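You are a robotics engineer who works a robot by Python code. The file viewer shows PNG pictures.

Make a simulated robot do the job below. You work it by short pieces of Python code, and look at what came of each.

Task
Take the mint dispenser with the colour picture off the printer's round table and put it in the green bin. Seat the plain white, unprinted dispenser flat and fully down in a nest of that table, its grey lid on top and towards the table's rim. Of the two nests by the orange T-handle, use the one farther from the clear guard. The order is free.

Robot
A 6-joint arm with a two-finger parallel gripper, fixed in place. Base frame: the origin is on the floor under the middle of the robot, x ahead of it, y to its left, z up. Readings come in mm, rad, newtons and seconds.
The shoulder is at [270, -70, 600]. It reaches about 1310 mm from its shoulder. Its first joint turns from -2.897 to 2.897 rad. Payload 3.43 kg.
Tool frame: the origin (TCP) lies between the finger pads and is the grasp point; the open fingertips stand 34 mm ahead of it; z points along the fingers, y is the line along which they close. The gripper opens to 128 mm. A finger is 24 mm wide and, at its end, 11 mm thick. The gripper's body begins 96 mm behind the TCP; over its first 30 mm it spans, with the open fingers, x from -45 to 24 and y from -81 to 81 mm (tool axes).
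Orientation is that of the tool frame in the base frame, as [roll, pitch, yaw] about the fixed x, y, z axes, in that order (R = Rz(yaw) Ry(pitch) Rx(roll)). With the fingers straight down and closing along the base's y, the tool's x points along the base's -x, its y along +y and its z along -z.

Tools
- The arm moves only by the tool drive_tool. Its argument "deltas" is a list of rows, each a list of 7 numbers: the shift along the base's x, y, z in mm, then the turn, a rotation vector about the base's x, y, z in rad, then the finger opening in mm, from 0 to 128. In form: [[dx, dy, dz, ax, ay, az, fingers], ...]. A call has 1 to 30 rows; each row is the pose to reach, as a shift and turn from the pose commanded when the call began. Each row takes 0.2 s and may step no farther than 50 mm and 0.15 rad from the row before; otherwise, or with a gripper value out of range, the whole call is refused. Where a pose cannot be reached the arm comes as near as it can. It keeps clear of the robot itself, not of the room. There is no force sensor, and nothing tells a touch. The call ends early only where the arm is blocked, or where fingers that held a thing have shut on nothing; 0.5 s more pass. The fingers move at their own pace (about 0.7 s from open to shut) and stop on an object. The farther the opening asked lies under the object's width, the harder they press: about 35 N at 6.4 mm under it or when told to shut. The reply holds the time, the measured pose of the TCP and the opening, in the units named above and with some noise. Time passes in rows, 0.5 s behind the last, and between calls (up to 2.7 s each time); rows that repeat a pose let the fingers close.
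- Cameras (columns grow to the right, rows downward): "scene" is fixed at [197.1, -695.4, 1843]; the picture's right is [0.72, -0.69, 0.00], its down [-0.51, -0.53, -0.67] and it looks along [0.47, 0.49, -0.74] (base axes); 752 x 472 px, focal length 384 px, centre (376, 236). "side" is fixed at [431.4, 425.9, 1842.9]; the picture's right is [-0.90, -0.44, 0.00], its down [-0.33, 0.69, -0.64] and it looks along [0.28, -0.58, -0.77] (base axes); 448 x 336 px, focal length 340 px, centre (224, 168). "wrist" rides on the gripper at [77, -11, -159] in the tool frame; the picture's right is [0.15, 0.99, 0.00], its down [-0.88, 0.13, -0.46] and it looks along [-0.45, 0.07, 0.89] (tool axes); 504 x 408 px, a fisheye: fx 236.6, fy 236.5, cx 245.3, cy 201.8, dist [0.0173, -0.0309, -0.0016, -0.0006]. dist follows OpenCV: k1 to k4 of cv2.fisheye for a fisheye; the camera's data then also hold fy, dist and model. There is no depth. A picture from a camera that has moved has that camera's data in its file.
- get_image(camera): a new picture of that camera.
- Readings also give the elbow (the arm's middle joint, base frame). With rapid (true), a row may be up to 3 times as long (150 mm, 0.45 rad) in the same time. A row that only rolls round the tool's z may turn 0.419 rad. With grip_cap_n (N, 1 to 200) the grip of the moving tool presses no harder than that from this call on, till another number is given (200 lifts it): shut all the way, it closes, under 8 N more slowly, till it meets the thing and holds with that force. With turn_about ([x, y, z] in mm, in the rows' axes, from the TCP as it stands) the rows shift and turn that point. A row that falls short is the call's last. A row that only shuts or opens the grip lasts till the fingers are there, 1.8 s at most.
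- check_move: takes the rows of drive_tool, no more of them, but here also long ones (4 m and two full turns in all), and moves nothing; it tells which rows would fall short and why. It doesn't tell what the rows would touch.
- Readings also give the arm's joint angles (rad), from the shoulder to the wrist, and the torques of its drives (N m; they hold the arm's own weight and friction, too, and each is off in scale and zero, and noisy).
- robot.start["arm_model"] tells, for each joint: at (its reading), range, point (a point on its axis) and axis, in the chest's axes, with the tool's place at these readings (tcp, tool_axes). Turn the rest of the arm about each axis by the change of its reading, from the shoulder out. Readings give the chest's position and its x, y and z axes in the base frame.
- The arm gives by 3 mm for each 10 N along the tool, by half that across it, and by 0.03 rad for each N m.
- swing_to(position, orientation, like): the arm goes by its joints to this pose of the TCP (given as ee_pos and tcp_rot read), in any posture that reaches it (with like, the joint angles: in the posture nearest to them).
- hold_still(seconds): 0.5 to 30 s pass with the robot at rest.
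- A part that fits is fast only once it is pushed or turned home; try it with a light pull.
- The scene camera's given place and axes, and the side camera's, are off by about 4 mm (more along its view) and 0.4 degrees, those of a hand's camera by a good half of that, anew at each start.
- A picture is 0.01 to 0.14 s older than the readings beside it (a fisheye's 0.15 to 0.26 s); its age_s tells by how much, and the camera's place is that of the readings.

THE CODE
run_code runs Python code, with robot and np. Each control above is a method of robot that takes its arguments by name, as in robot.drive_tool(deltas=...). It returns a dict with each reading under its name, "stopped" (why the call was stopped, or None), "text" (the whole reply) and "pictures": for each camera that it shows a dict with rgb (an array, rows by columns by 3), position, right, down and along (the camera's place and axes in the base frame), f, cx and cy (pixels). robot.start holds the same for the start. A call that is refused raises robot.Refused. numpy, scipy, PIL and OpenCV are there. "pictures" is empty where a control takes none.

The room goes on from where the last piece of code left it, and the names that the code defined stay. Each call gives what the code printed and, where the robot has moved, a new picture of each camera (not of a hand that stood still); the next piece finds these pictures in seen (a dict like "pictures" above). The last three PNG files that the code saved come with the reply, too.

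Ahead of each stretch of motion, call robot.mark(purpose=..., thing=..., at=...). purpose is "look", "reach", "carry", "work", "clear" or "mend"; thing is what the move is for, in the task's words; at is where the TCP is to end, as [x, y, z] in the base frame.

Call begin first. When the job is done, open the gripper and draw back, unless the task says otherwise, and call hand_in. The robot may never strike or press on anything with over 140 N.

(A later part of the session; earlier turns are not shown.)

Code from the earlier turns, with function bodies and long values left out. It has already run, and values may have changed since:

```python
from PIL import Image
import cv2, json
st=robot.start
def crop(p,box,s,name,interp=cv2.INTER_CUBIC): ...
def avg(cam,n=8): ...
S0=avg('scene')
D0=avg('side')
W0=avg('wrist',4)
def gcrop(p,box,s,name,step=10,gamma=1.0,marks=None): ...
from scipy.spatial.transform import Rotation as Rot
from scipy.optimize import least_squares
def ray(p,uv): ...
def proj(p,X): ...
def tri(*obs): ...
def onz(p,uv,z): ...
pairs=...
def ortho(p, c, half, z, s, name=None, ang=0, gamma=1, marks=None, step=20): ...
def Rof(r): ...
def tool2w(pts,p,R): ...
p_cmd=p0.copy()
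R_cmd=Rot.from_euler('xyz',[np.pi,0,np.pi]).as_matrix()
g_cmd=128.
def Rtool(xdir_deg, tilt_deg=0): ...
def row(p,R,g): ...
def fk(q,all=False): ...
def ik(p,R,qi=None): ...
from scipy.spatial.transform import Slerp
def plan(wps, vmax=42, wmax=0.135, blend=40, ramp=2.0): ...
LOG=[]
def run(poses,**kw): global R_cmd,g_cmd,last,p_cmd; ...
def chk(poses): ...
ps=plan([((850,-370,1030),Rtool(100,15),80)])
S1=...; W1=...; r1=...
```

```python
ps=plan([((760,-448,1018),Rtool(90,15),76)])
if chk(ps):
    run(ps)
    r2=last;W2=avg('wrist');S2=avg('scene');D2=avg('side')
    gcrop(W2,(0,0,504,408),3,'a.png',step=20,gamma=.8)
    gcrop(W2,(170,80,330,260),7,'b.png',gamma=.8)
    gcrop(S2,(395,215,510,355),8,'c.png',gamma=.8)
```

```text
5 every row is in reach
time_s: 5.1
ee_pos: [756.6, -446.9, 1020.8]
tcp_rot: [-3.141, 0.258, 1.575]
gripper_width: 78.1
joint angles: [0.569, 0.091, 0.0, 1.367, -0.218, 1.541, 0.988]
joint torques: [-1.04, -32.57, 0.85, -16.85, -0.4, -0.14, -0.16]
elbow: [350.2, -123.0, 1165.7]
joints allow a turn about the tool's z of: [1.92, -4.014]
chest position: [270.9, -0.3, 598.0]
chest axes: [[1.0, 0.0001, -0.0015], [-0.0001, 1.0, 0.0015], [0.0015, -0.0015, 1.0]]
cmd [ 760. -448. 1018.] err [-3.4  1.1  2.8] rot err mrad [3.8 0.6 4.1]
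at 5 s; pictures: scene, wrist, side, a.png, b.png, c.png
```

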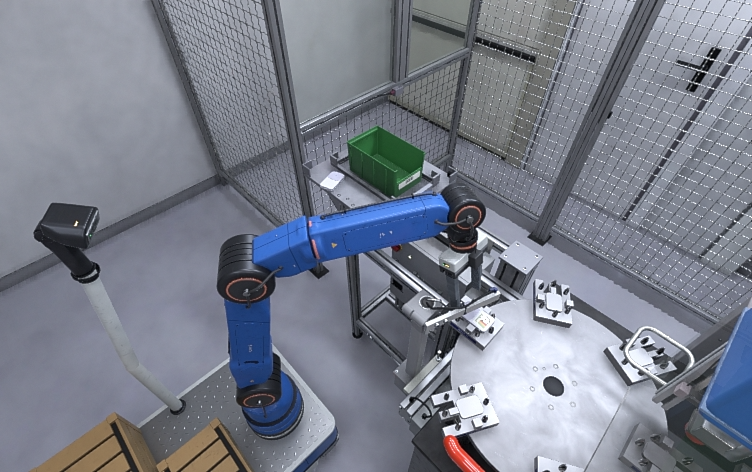

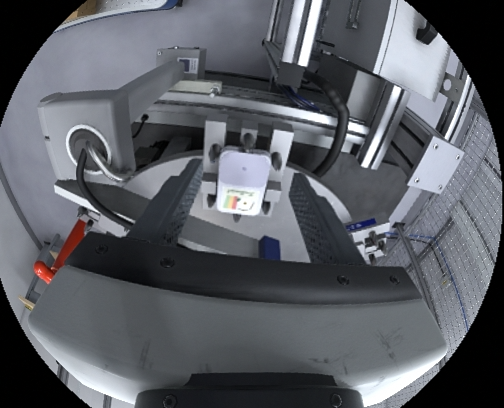

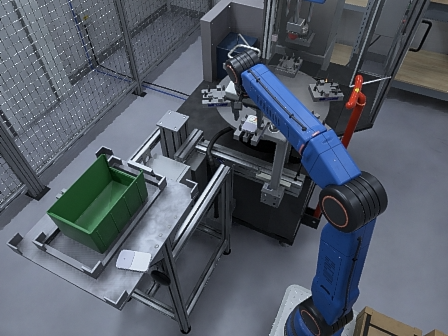

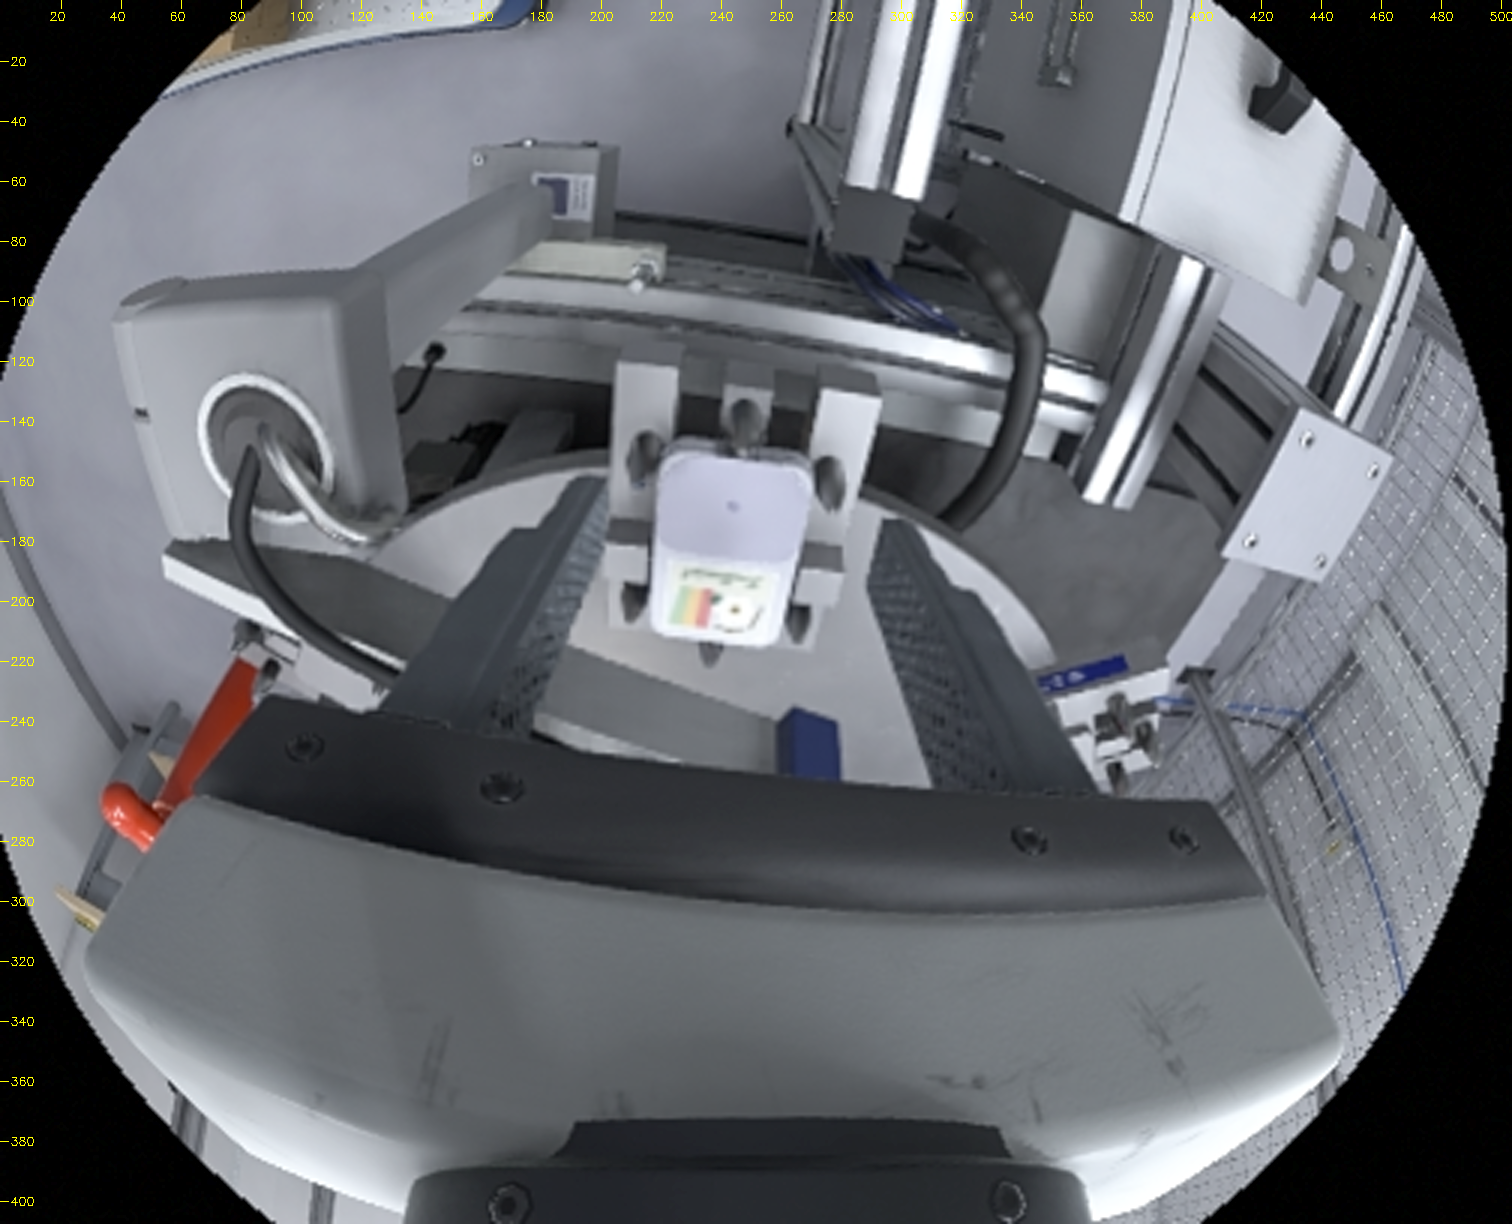

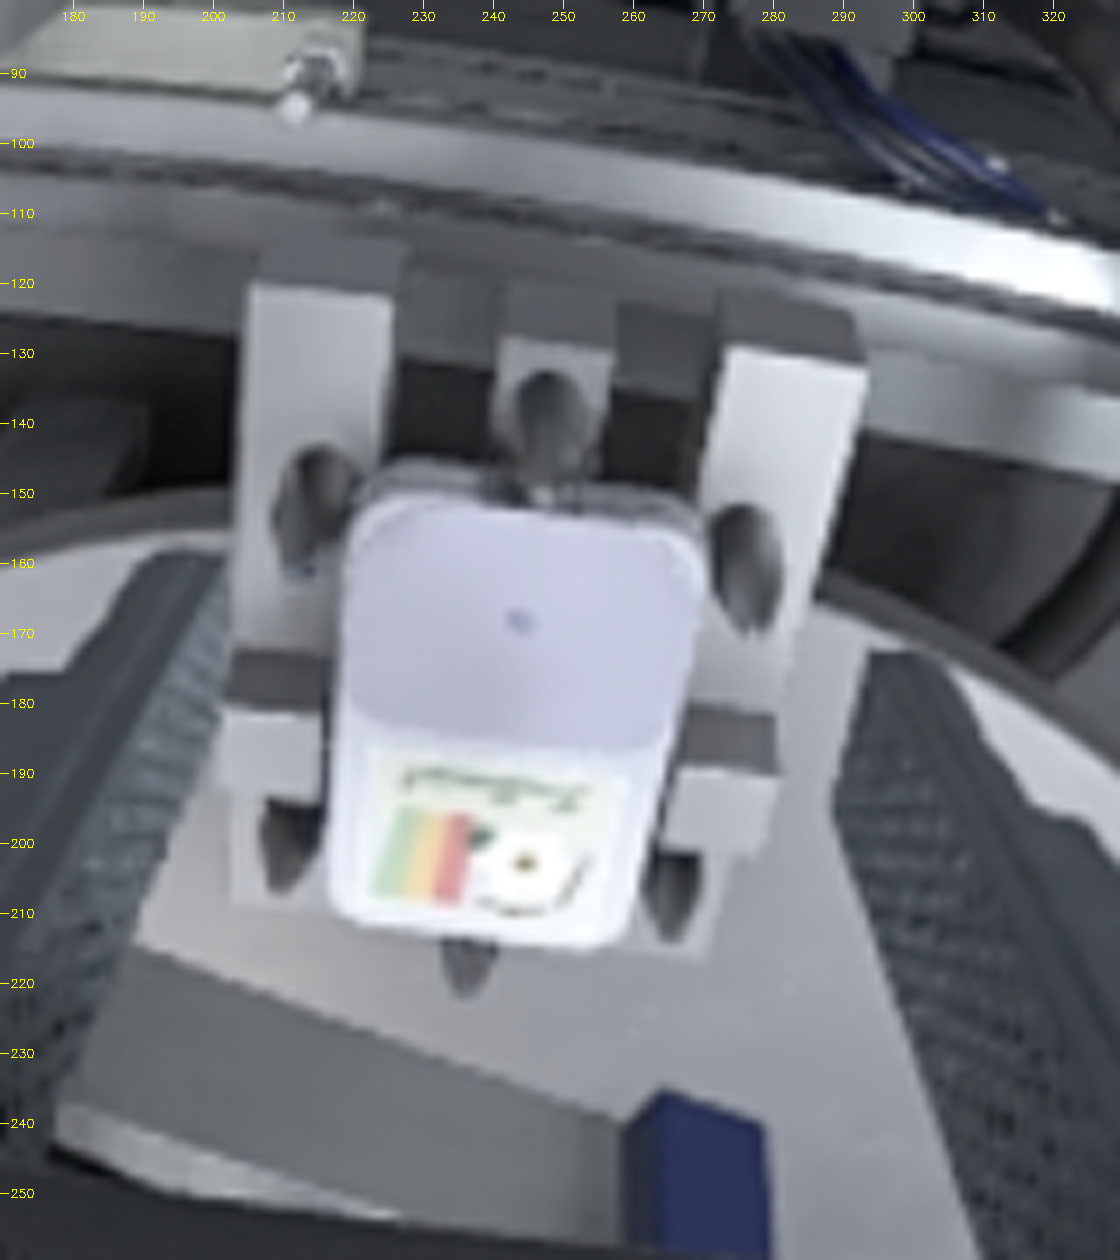

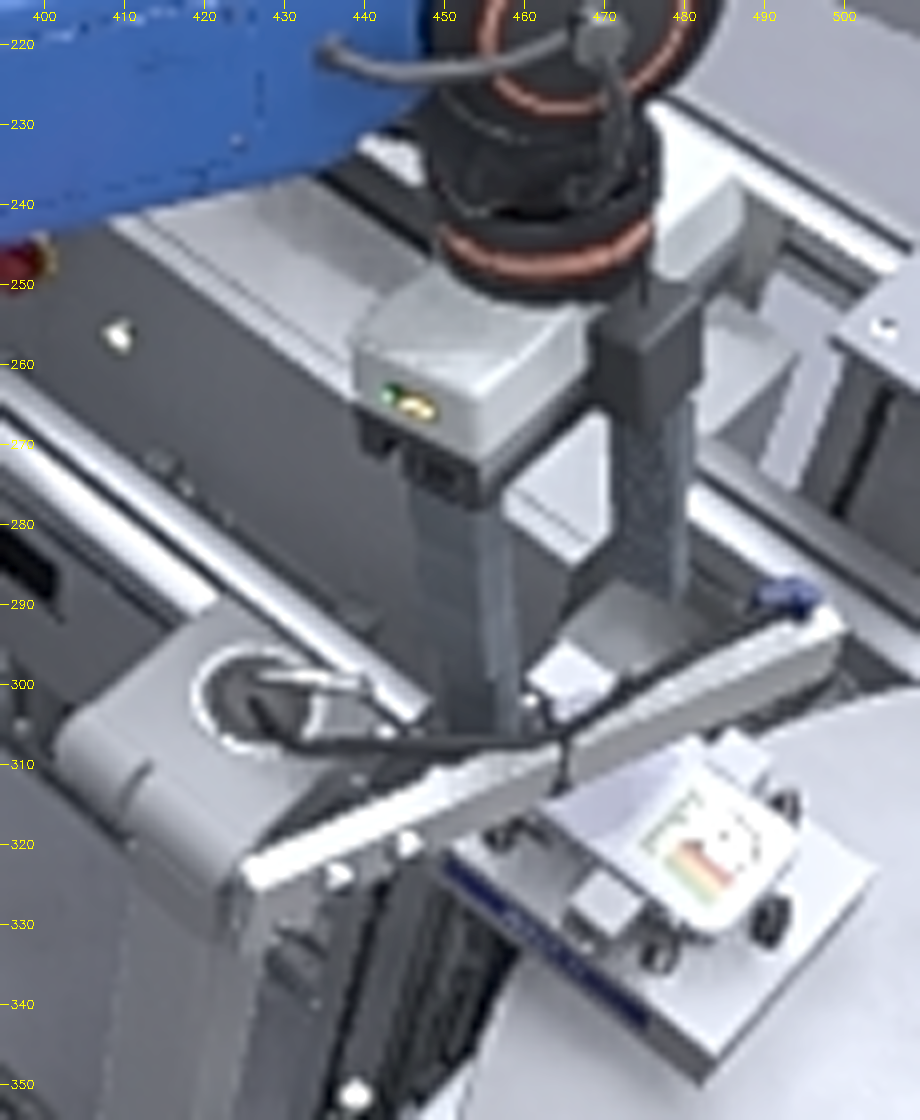

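```python
for r,W in((st,W0),(r1,W1),(r2,W2)):
    R=Rof(r);print(W['position'],r['pictures'].get('wrist',{}).get('position'),R.T@(W['position']-r['ee_pos']),R.T@W['along']*1000,R.T@W['right']*1000)
print(seen['wrist']['position'])
gcrop(W2,(195,110,300,230),11,'a.png',gamma=.9,step=5)
gcrop(D2,(200,80,290,155),14,'b.png',gamma=.8,step=5)
gcrop(S2,(440,285,510,355),18,'c.png',gamma=1.3,step=5)
```

```text
[ 890.  -276.4 1084.1] [ 890.  -276.4 1084.1] [  76.6  -10.7 -157.8] [-451.5   66.8  889.8] [147.6 989.    0.6]
[ 816.4 -256.8 1166.3] None [  78.6  -10.8 -159.8] [-451.1   66.1  890. ] [146.2 989.2   0.6]
[ 745.1 -331.8 1154.5] None [  77.2  -11.1 -158.6] [-452.6   67.2  889.3] [147.3 989.    0.2]
[ 745.1 -331.8 1154.5]
at 5 s; pictures: a.png, b.png, c.png
```

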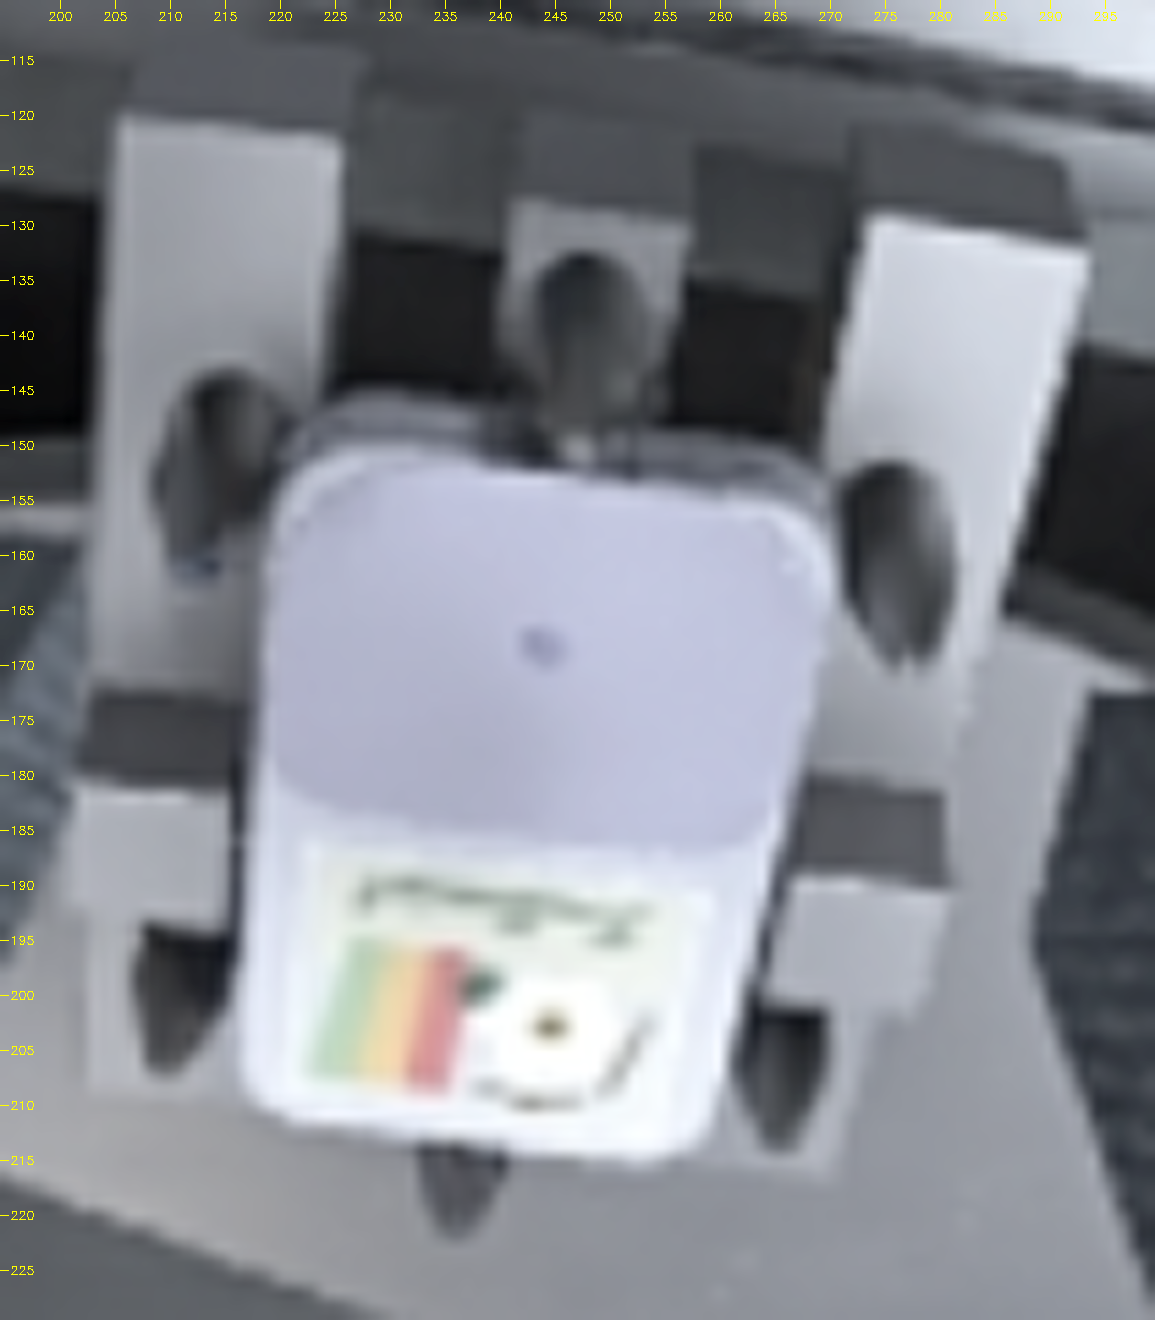

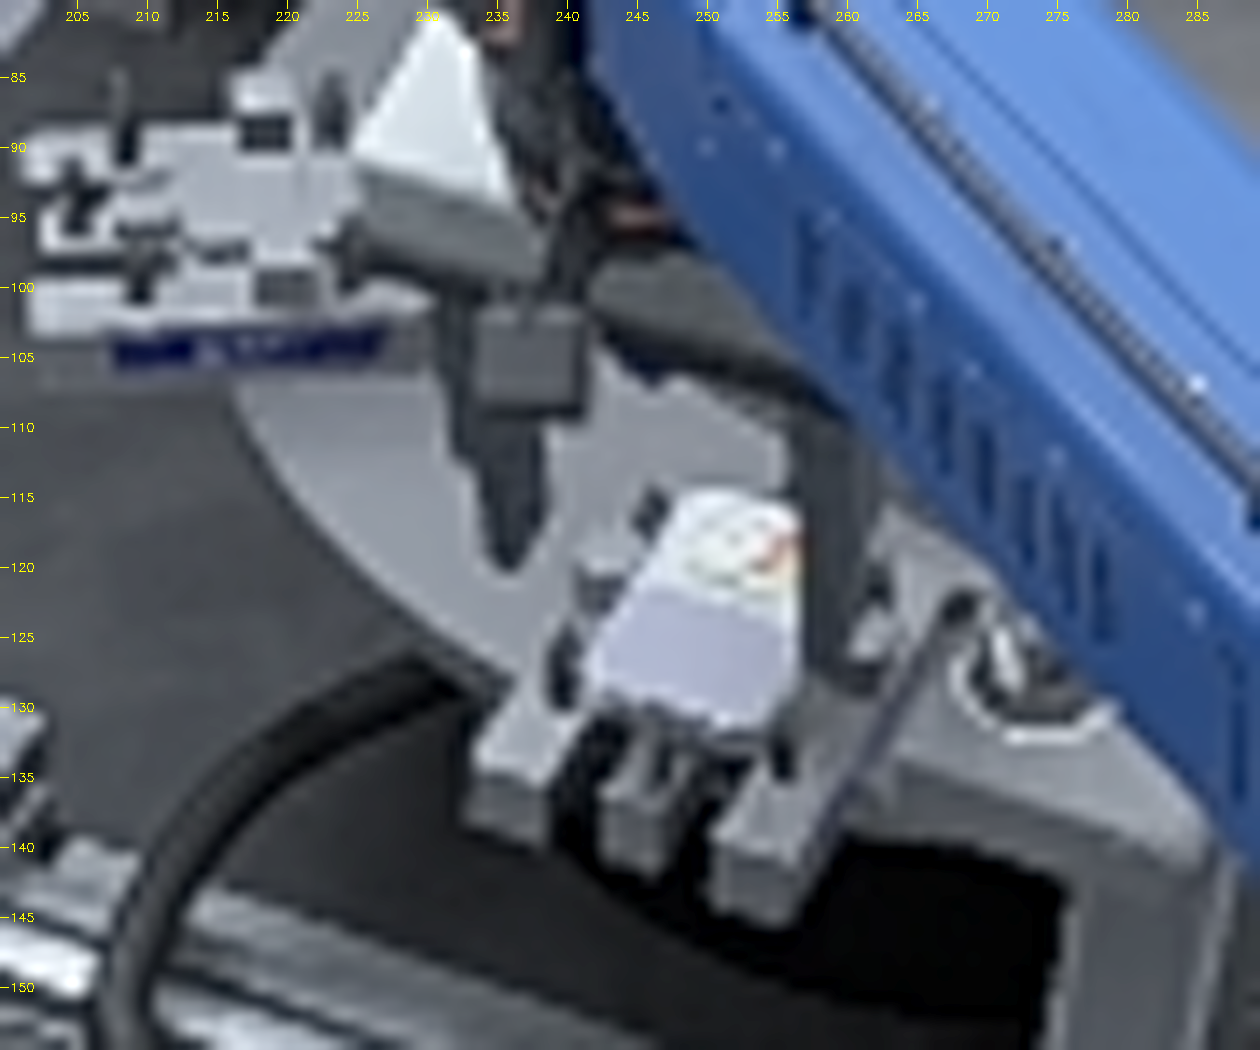

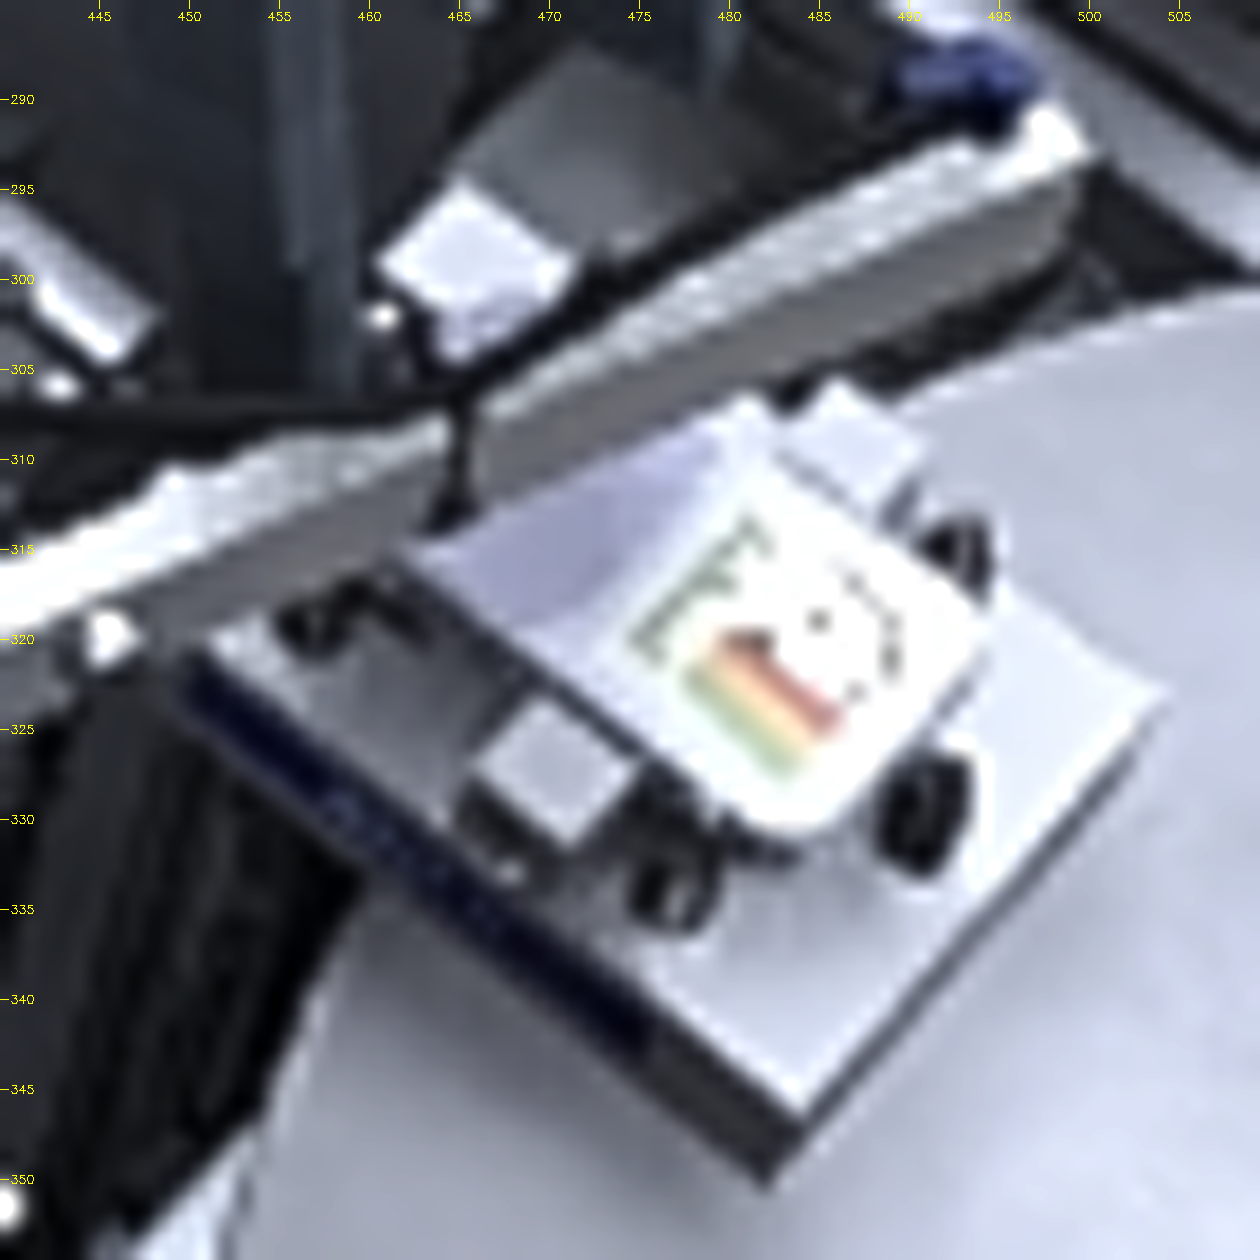

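```python
def tiles(items,name,half=14,s=12,cols=4,gamma=.8):
    out=[]
    for lab,p,(u,v) in items:
        x0=int(round(u))-half;y0=int(round(v))-half
        im=cv2.copyMakeBorder(p['rgb'],40,40,40,40,cv2.BORDER_CONSTANT)[y0+40:y0+40+2*half+1,x0+40:x0+40+2*half+1]
        c=cv2.resize(im,None,fx=s,fy=s,interpolation=cv2.INTER_CUBIC).astype(float);c=(c-c.min())/(c.max()-c.min()+1e-6);c=np.ascontiguousarray((255*c**gamma).astype(np.uint8))
        for x in range((x0//5+1)*5,x0+2*half,5):
            X=int((x-x0+.5)*s);cv2.line(c,(X,0),(X,7),(255,255,0),1);cv2.putText(c,str(x),(X-11,18),0,.35,(255,255,0),1)
        for y in range((y0//5+1)*5,y0+2*half,5):
            Y=int((y-y0+.5)*s);cv2.line(c,(0,Y),(7,Y),(255,255,0),1);cv2.putText(c,str(y),(8,Y+4),0,.35,(255,255,0),1)
        cv2.drawMarker(c,(int((u-x0+.5)*s),int((v-y0+.5)*s)),(255,0,0),cv2.MARKER_CROSS,9,1)
        cv2.putText(c,f'{lab} {u:.1f},{v:.1f}',(35,c.shape[0]-6),0,.45,(0,255,0),1)
        c[-1]=0;c[:,-1]=0;out.append(c)
    while len(out)%cols: out.append(np.zeros_like(out[0]))
    Image.fromarray(np.vstack([np.hstack(out[i:i+cols]) for i in range(0,len(out),cols)])).save(name)
cam_t=np.array([77.2,-10.9,-158.8])
cam_R=Rot.from_matrix([Rof(r).T@np.stack([W['right'],W['down'],W['along']],1) for r,W in((st,W0),(r1,W1),(r2,W2))]).mean().as_matrix()
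def toolpose(W):
    R=Rot.from_matrix(np.stack([W['right'],W['down'],W['along']],1)).as_matrix()@cam_R.T
    return W['position']-R@cam_t,R
it=[]
for n,W,g in(('W0',W0,128),('W1',W1,81),('W2',W2,78)):
    p,R=toolpose(W);print(p)
    for sg in(-1,1): it.append((n,W,proj(W,p+R@[0,sg*g/2,34])))
tiles(it,'a.png',half=22,s=10,cols=2)
it=[('s1',W2,(435.3,146.3)),('s2',W2,(457.7,156.3)),('s3',W2,(440,186.7)),('s4',W2,(416.3,180)),('s1',W1,(360.5,182)),('s2',W1,(389,193.3)),('s3',W1,(366.7,220)),('s4',W1,(338.7,210.7)),
('s1',S2,(505,255.3)),('s3',S2,(536,255.7)),('post',D2,(173,121)),('s1',W0,(72.5,216)),('ring',W2,(88,149)),('bolt',W2,(158.7,52.7)),('bolt',W1,(121,66.3)),('bolt',S2,(396,371))]
tiles(it,'b.png')
```

```text
[ 967.  -265.4  925.2]
[ 847.5 -368.  1032.3]
[ 756.5 -447.  1020.8]
at 5 s; pictures: a.png, b.png
```

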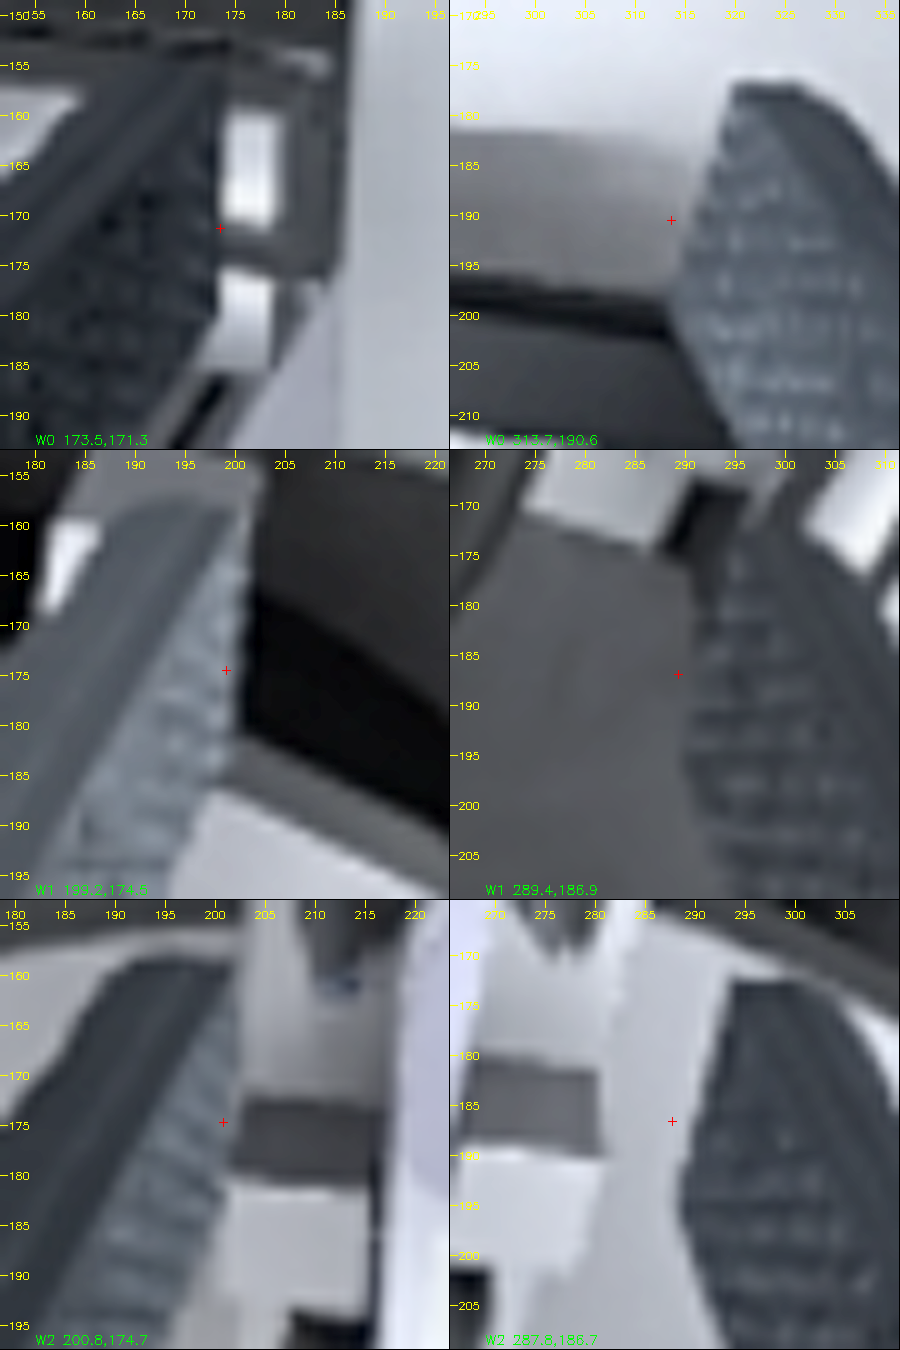

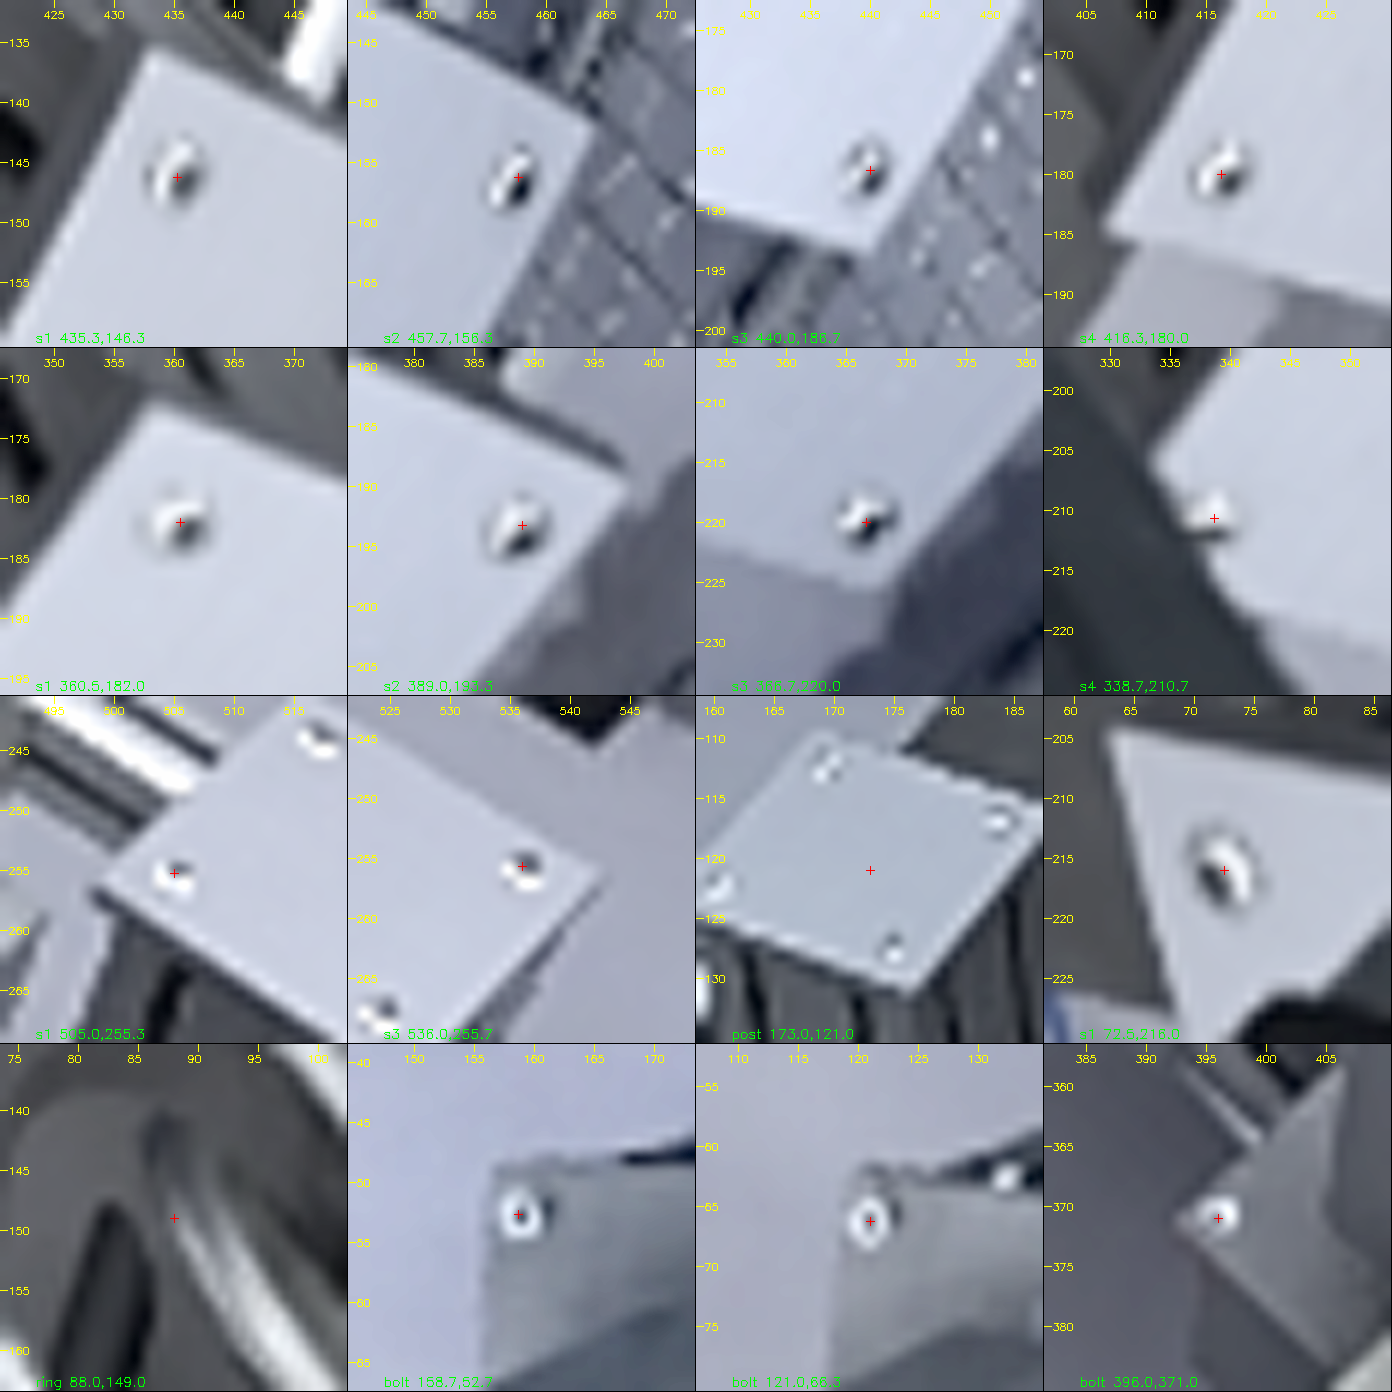

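```python
VW={'S':S0,'D':D0,'W0':W0,'W1':W1,'W2':W2}
OB={k:{'S':a,'D':b} for k,(a,b) in pairs.items() if k not in('bar tip','sensor top','bar end','red','blk','ring')}
OB.update({
's1':{'S':(505,255.3),'D':(175,127.6),'W0':(72.5,216),'W1':(360.4,182),'W2':(435.2,146.1)},
's2':{'S':(517,244.4),'D':(160.2,122),'W1':(388.6,193.5),'W2':(457.4,156.6)},
's3':{'S':(536,255.7),'D':(169.4,112.2),'W1':(366.7,220),'W2':(439.7,186.6)},
's4':{'S':(524.2,267.8),'D':(183.7,116.8),'W1':(338.5,210.9),'W2':(416.3,179.9)},
'pc1':{'S':(498,256.5),'D':(176.5,131.2),'W0':(62.8,204),'W1':(358,171.5),'W2':(433,135.3)},
'bolt':{'S':(396,370.8),'W1':(121,66.3),'W2':(158.9,52.8)},
'boxc':{'S':(466,285),'W0':(187.5,132)},'boxc2':{'S':(392.5,231),'W0':(394,169)},'lamp':{'S':(409.3,256.5),'W0':(335,145)},
'lug':{'S':(484.3,246.5),'W0':(212,238),'W1':(398.5,118.5),'W2':(446.7,84.3)},
'A oL':{'W1':(129.2,146.6),'W2':(205.1,119.9),'D':(256.3,141.3)},
'A oL2':{'W1':(145,150.3),'W2':(225.7,122),'D':(250.2,139.3)},
'A m1':{'W1':(156.5,155.7),'W2':(241,127.6)},'A m2':{'W1':(169.5,158.5),'W2':(257.4,129.8)},
'A oR2':{'W1':(181.2,159),'W2':(273.2,128.8),'S':(460.3,299),'D':(238.2,135.6)},
'A oR':{'W2':(293.6,132.2),'S':(465.2,294.3),'D':(232.8,133.8)},
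'A iR':{'W1':(185.7,228.5),'W2':(270.3,216.8),'S':(504.5,322.8)},
'A iL':{'W2':(202.2,208.7),'S':(484,346.7)},
'bL1':{'W1':(125.2,194),'W2':(201,180.5),'S':(465.5,327.3)},
'bL2':{'W2':(215.6,181.8),'S':(469.7,323)},
'bL3':{'W1':(126,202.7),'W2':(200.5,192.5),'S':(470.9,331.9)},
'bR1':{'W2':(281,190.5),'S':(486,305.3)},
'bR2':{'W2':(277.3,202.2),'S':(491.3,309.3)},
'daisy':{'W2':(244.6,202.9),'S':(485,319),'D':(252,118)},
'Adot':{'W1':(154.7,189.1),'W2':(243.8,168.3)},
'ring':{'S':(426.3,301.7),'D':(273.5,128.3),'W1':(34.5,175),'W2':(88,149)},
'barend':{'S':(424.3,322.3),'W1':(16.3,191),'W2':(54,184.5)},
})
FO=[((12,-64,34),(174,155.5)),((-12,-64,34),(173.3,180.5)),((12,64,34),(319.5,176.6)),((-12,64,34),(313.2,199.5)),((12,-39,34),(202.2,158.5)),((12,39,34),(293.7,172.3)),((-12,39,34),(288.2,195.5))]
SAMEZ=[['A oL','A oL2','A m1','A m2','A oR2','A oR','A iR','A iL','nest c in-left','nest c out-left','nest c out-left2','nest c out-right1'],['s1','s2','s3','s4'],['bin c1','bin c2','bin c3','bin c4'],['bL1','bL2','bL3','bR1','bR2']]
def camM(p): return Rot.from_matrix(np.stack([p['right'],p['down'],p['along']],1)).as_matrix()
def adj(p,x):
    M=camM(p);M2=M@Rot.from_rotvec(x[3:6]/1000).as_matrix();q=dict(p)
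    q['position']=p['position']+M@x[:3];q['right'],q['down'],q['along']=M2.T;return q
def BA(verbose=True):
    global C,X3,HE,sol
    ws=[k for k in VW if k[0]=='W'];names=list(OB)
    X0=np.array([tri(*[(VW[c],uv) for c,uv in OB[k].items()])[0] for k in names])
    n0=18+6*len(ws)
    def cams(x):
        C={'S':adj(VW['S'],x[:6]),'D':adj(VW['D'],x[6:12])}
        for i,w in enumerate(ws): C[w]=adj(VW[w],x[12:18]+x[18+6*i:24+6*i])
        return C
    Tc=dict(W0);Tc['position']=cam_t;Tc['right'],Tc['down'],Tc['along']=cam_R.T
    idx={c:[i for i,k in enumerate(names) if c in OB[k]] for c in VW};uvs={c:np.array([OB[names[i]][c] for i in idx[c]]) for c in VW}
    def f(x):
        C=cams(x);X=x[n0:].reshape(-1,3);r=[]
        for c in VW:
            if idx[c]: r.append(((proj(C[c],X[idx[c]])-uvs[c])/.3).ravel())
        r.append(((proj(adj(Tc,x[12:18]),np.array([a for a,b in FO]))-np.array([b for a,b in FO]))/.5).ravel())
        r.append(x[:12]/np.tile([4,4,6,7,7,7],2));r.append(x[12:18]/np.array([2,2,3,4,4,4]));r.append(x[18:n0]/np.tile([.4,.4,.4,1,1,1],len(ws)))
        for g in SAMEZ:
            z=np.array([X[names.index(k),2] for k in g]);r.append((z-z.mean())/.3)
        return np.concatenate(r)
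    sol=least_squares(f,np.r_[np.zeros(n0),X0.ravel()],loss='soft_l1',f_scale=1.5)
    x=sol.x;C=cams(x);X3=dict(zip(names,x[n0:].reshape(-1,3)));HE=x[12:18]
    sd=np.sqrt(np.diag(np.linalg.inv(sol.jac.T@sol.jac)))
    print('rms',np.sqrt(np.mean(sol.fun**2)));print(x[:n0].reshape(-1,6));print('HE sd',sd[12:18])
    print('finger res',(proj(adj(Tc,HE),np.array([a for a,b in FO]))-np.array([b for a,b in FO])).ravel())
    for i,k in enumerate(names):
        if verbose is True or (verbose and any(c in OB[k] for c in verbose)): print(k,X3[k],'sd',sd[n0+3*i:n0+3*i+3],{c:np.round(proj(C[c],X3[k])-uv,1).tolist() for c,uv in OB[k].items()})
BA()
zp=X3['A oL'][2]
Image.fromarray(np.hstack([ortho(C['W2'],(760,-495),(60,80),z,5,step=10) for z in(zp,X3['bL1'][2],X3['daisy'][2])])).save('a.png')
```

```text
rms 7.476980546156574
[[ 11.    1.6  94.4  -2.6   4.7  -2. ]
 [  3.5  -4.3 103.7   7.1   6.8  -1.6]
 [ -1.8   1.4   6.1  -3.3   0.9   1.3]
 [  8.3   0.5  37.2  -0.4   1.8   0.1]
 [ -9.8   4.6   2.1  -5.5  -3.    0.3]
 [ -0.2  -0.   -2.7   0.5   0.   -0.2]]
HE sd [0.6 0.6 0.8 2.7 2.8 2.4]
finger res [-0.4 -0.6 -0.5  0.3  1.2 -1.1  0.5  0.2  0.2 -0.4  0.1 -1.3 -0.5  0.5]
hole [ 756.7 -698.6  927.2] sd [1.4 6.4 5.2] {'S': [-0.0, 0.0], 'D': [-0.0, -0.0]}
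lid dot [834.6 130.7 989.1] sd [2.2 5.7 4. ] {'S': [0.1, -0.1], 'D': [0.1, 0.1]}
screw [787.3  63.2 975.8] sd [1.8 4.8 4. ] {'S': [0.1, -0.1], 'D': [0.0, 0.0]}
bin c1 [ 896.4  142.7 1080.9] sd [2.7 5.8 2.9] {'S': [-0.1, -0.5], 'D': [0.1, -0.1]}
bin c2 [1027.7  142.5 1081. ] sd [4.2 5.9 2.9] {'S': [-0.2, 0.1], 'D': [-0.1, -0.2]}
bin c3 [1029.3  -65.8 1081.2] sd [4.  3.3 2.9] {'S': [0.2, 0.5], 'D': [-0.1, 0.4]}
bin c4 [ 897.3  -66.5 1081. ] sd [2.5 3.2 2.9] {'S': [-0.2, 0.2], 'D': [-0.1, -0.2]}
bin b1 [900.8 138.7 970.5] sd [2.7 5.8 4.3] {'S': [0.2, -0.2], 'D': [0.1, 0.1]}
nest c in-left [ 640.8 -585.2  945.8] sd [1.8 4.8 4.3] {'S': [0.1, -0.0], 'D': [0.1, 0.1]}
nest c out-left [ 539.1 -529.2  945.8] sd [3.1 4.1 4.3] {'S': [-0.1, 0.1], 'D': [-0.1, -0.1]}
nest c out-left2 [ 529.7 -546.7  945.8] sd [3.2 4.3 4.3] {'S': [0.1, -0.0], 'D': [0.1, 0.2]}
nest c out-right1 [ 506.9 -586.5  945.8] sd [3.5 4.9 4.3] {'S': [-0.1, 0.0], 'D': [-0.1, -0.1]}
block right [ 560.6 -628.9  962.3] sd [2.7 5.5 4.4] {'S': [0.0, -0.0], 'D': [0.1, 0.1]}
s1 [1024.4 -408.   896.2] sd [3.8 2.5 5.4] {'S': [-0.1, -0.0], 'D': [0.2, -0.3], 'W0': [0.3, 0.3], 'W1': [-0.6, 0.1], 'W2': [-0.2, -0.0]}
s2 [1090.  -407.7  896.1] sd [4.8 2.6 5.4] {'S': [-0.1, -0.7], 'D': [0.0, 0.2], 'W1': [-0.0, 0.1], 'W2': [-0.2, 0.0]}
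s3 [1089.9 -472.3  896.2] sd [4.8 3.3 5.4] {'S': [-0.0, -0.1], 'D': [-0.2, -0.1], 'W1': [-0.1, -0.3], 'W2': [-0.0, 0.2]}
s4 [1025.1 -472.3  896.1] sd [3.9 3.3 5.4] {'S': [-0.1, -0.1], 'D': [-0.0, 0.2], 'W1': [-0.3, 0.1], 'W2': [0.3, 0.0]}
pc1 [1008.7 -393.7  897.6] sd [3.5 2.4 5.3] {'S': [-0.2, -1.4], 'D': [0.3, -0.5], 'W0': [17.6, -0.1], 'W1': [-0.8, 0.7], 'W2': [0.1, 0.2]}
bolt [ 590.  -389.7  749.7] sd [2.8 2.3 7. ] {'S': [-0.2, -0.0], 'W1': [-0.1, 0.1], 'W2': [0.1, 0.0]}
boxc [ 980.5 -338.5  715.4] sd [3.1 2.1 8.1] {'S': [-0.2, 0.0], 'W0': [-0.0, 0.0]}
boxc2 [981.9   4.4 709.8] sd [3.2 4.8 8.6] {'S': [0.1, 0.4], 'W0': [0.1, 0.1]}
lamp [976.4 -93.5 650.1] sd [3.2 3.6 9.6] {'S': [0.3, 0.2], 'W0': [0.2, 0.0]}
lug [1117.2 -303.4  773.5] sd [6.2 2.  8.4] {'S': [0.6, -0.1], 'W0': [-13.6, -0.1], 'W1': [1.3, -0.7], 'W2': [0.0, -0.5]}
A oL [ 710.8 -425.5  945.7] sd [0.9 2.6 4.3] {'W1': [0.0, 0.1], 'W2': [-0.1, -0.0], 'D': [-0.4, -0.1]}
A oL2 [ 730.8 -425.2  945.8] sd [0.7 2.6 4.3] {'W1': [-0.2, -0.1], 'W2': [0.3, 0.1], 'D': [0.2, 0.2]}
A m1 [ 745.6 -428.7  945.7] sd [0.6 2.7 4.3] {'W1': [-0.1, 0.1], 'W2': [0.1, -0.1]}
A m2 [ 761.3 -428.2  945.7] sd [0.6 2.7 4.3] {'W1': [-0.2, 0.3], 'W2': [0.1, -0.2]}
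A oR2 [ 775.5 -424.5  945.8] sd [0.7 2.6 4.3] {'W1': [0.4, 0.3], 'W2': [-0.2, -0.2], 'S': [-0.2, 0.1], 'D': [0.2, -0.1]}
A oR [ 795.8 -424.4  945.8] sd [0.9 2.6 4.3] {'W2': [0.1, 0.0], 'S': [-0.2, 0.1], 'D': [0.2, -0.1]}
A iR [ 797.8 -540.5  945.9] sd [1.  4.1 4.3] {'W1': [0.3, 0.0], 'W2': [-0.0, -0.0], 'S': [-0.3, 0.5]}
A iL [ 712.5 -542.2  945.7] sd [0.9 4.2 4.3] {'W2': [-0.0, 0.0], 'S': [0.0, -0.1]}
bL1 [ 712.5 -485.7  962.1] sd [0.8 3.4 4.1] {'W1': [0.1, -0.1], 'W2': [-0.1, 0.1], 'S': [0.1, -0.1]}
bL2 [ 727.9 -485.   962.1] sd [0.7 3.4 4.1] {'W2': [0.0, 0.2], 'S': [-0.4, -0.1]}
bL3 [ 712.5 -501.8  962.1] sd [0.8 3.6 4.1] {'W1': [-0.2, 0.1], 'W2': [0.0, -0.1], 'S': [0.3, -0.2]}
bR1 [ 796.2 -484.2  962.2] sd [0.9 3.3 4.1] {'W2': [0.1, 0.0], 'S': [-0.1, 0.2]}
bR2 [ 796.1 -500.5  962.3] sd [0.9 3.6 4.1] {'W2': [0.1, -0.2], 'S': [0.2, 0.4]}
daisy [ 760.9 -505.2  965.8] sd [0.7 3.7 4.1] {'W2': [-0.0, 0.1], 'S': [-0.1, 0.0], 'D': [-0.3, 0.4]}
Adot [ 753.5 -459.7  967.4] sd [0.6 3.2 4.3] {'W1': [0.1, 0.4], 'W2': [-0.1, -0.3]}
ring [ 652.9 -405.7 1046.2] sd [1.5 2.4 2.9] {'S': [0.4, -0.1], 'D': [-0.1, -0.1], 'W1': [0.2, -0.7], 'W2': [-0.2, 0.2]}
barend [ 609.7 -437.4 1048.7] sd [2.1 2.8 2.8] {'S': [0.5, -0.0], 'W1': [-0.0, -0.2], 'W2': [-0.1, 0.0]}
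at 5 s; pictures: a.png
```

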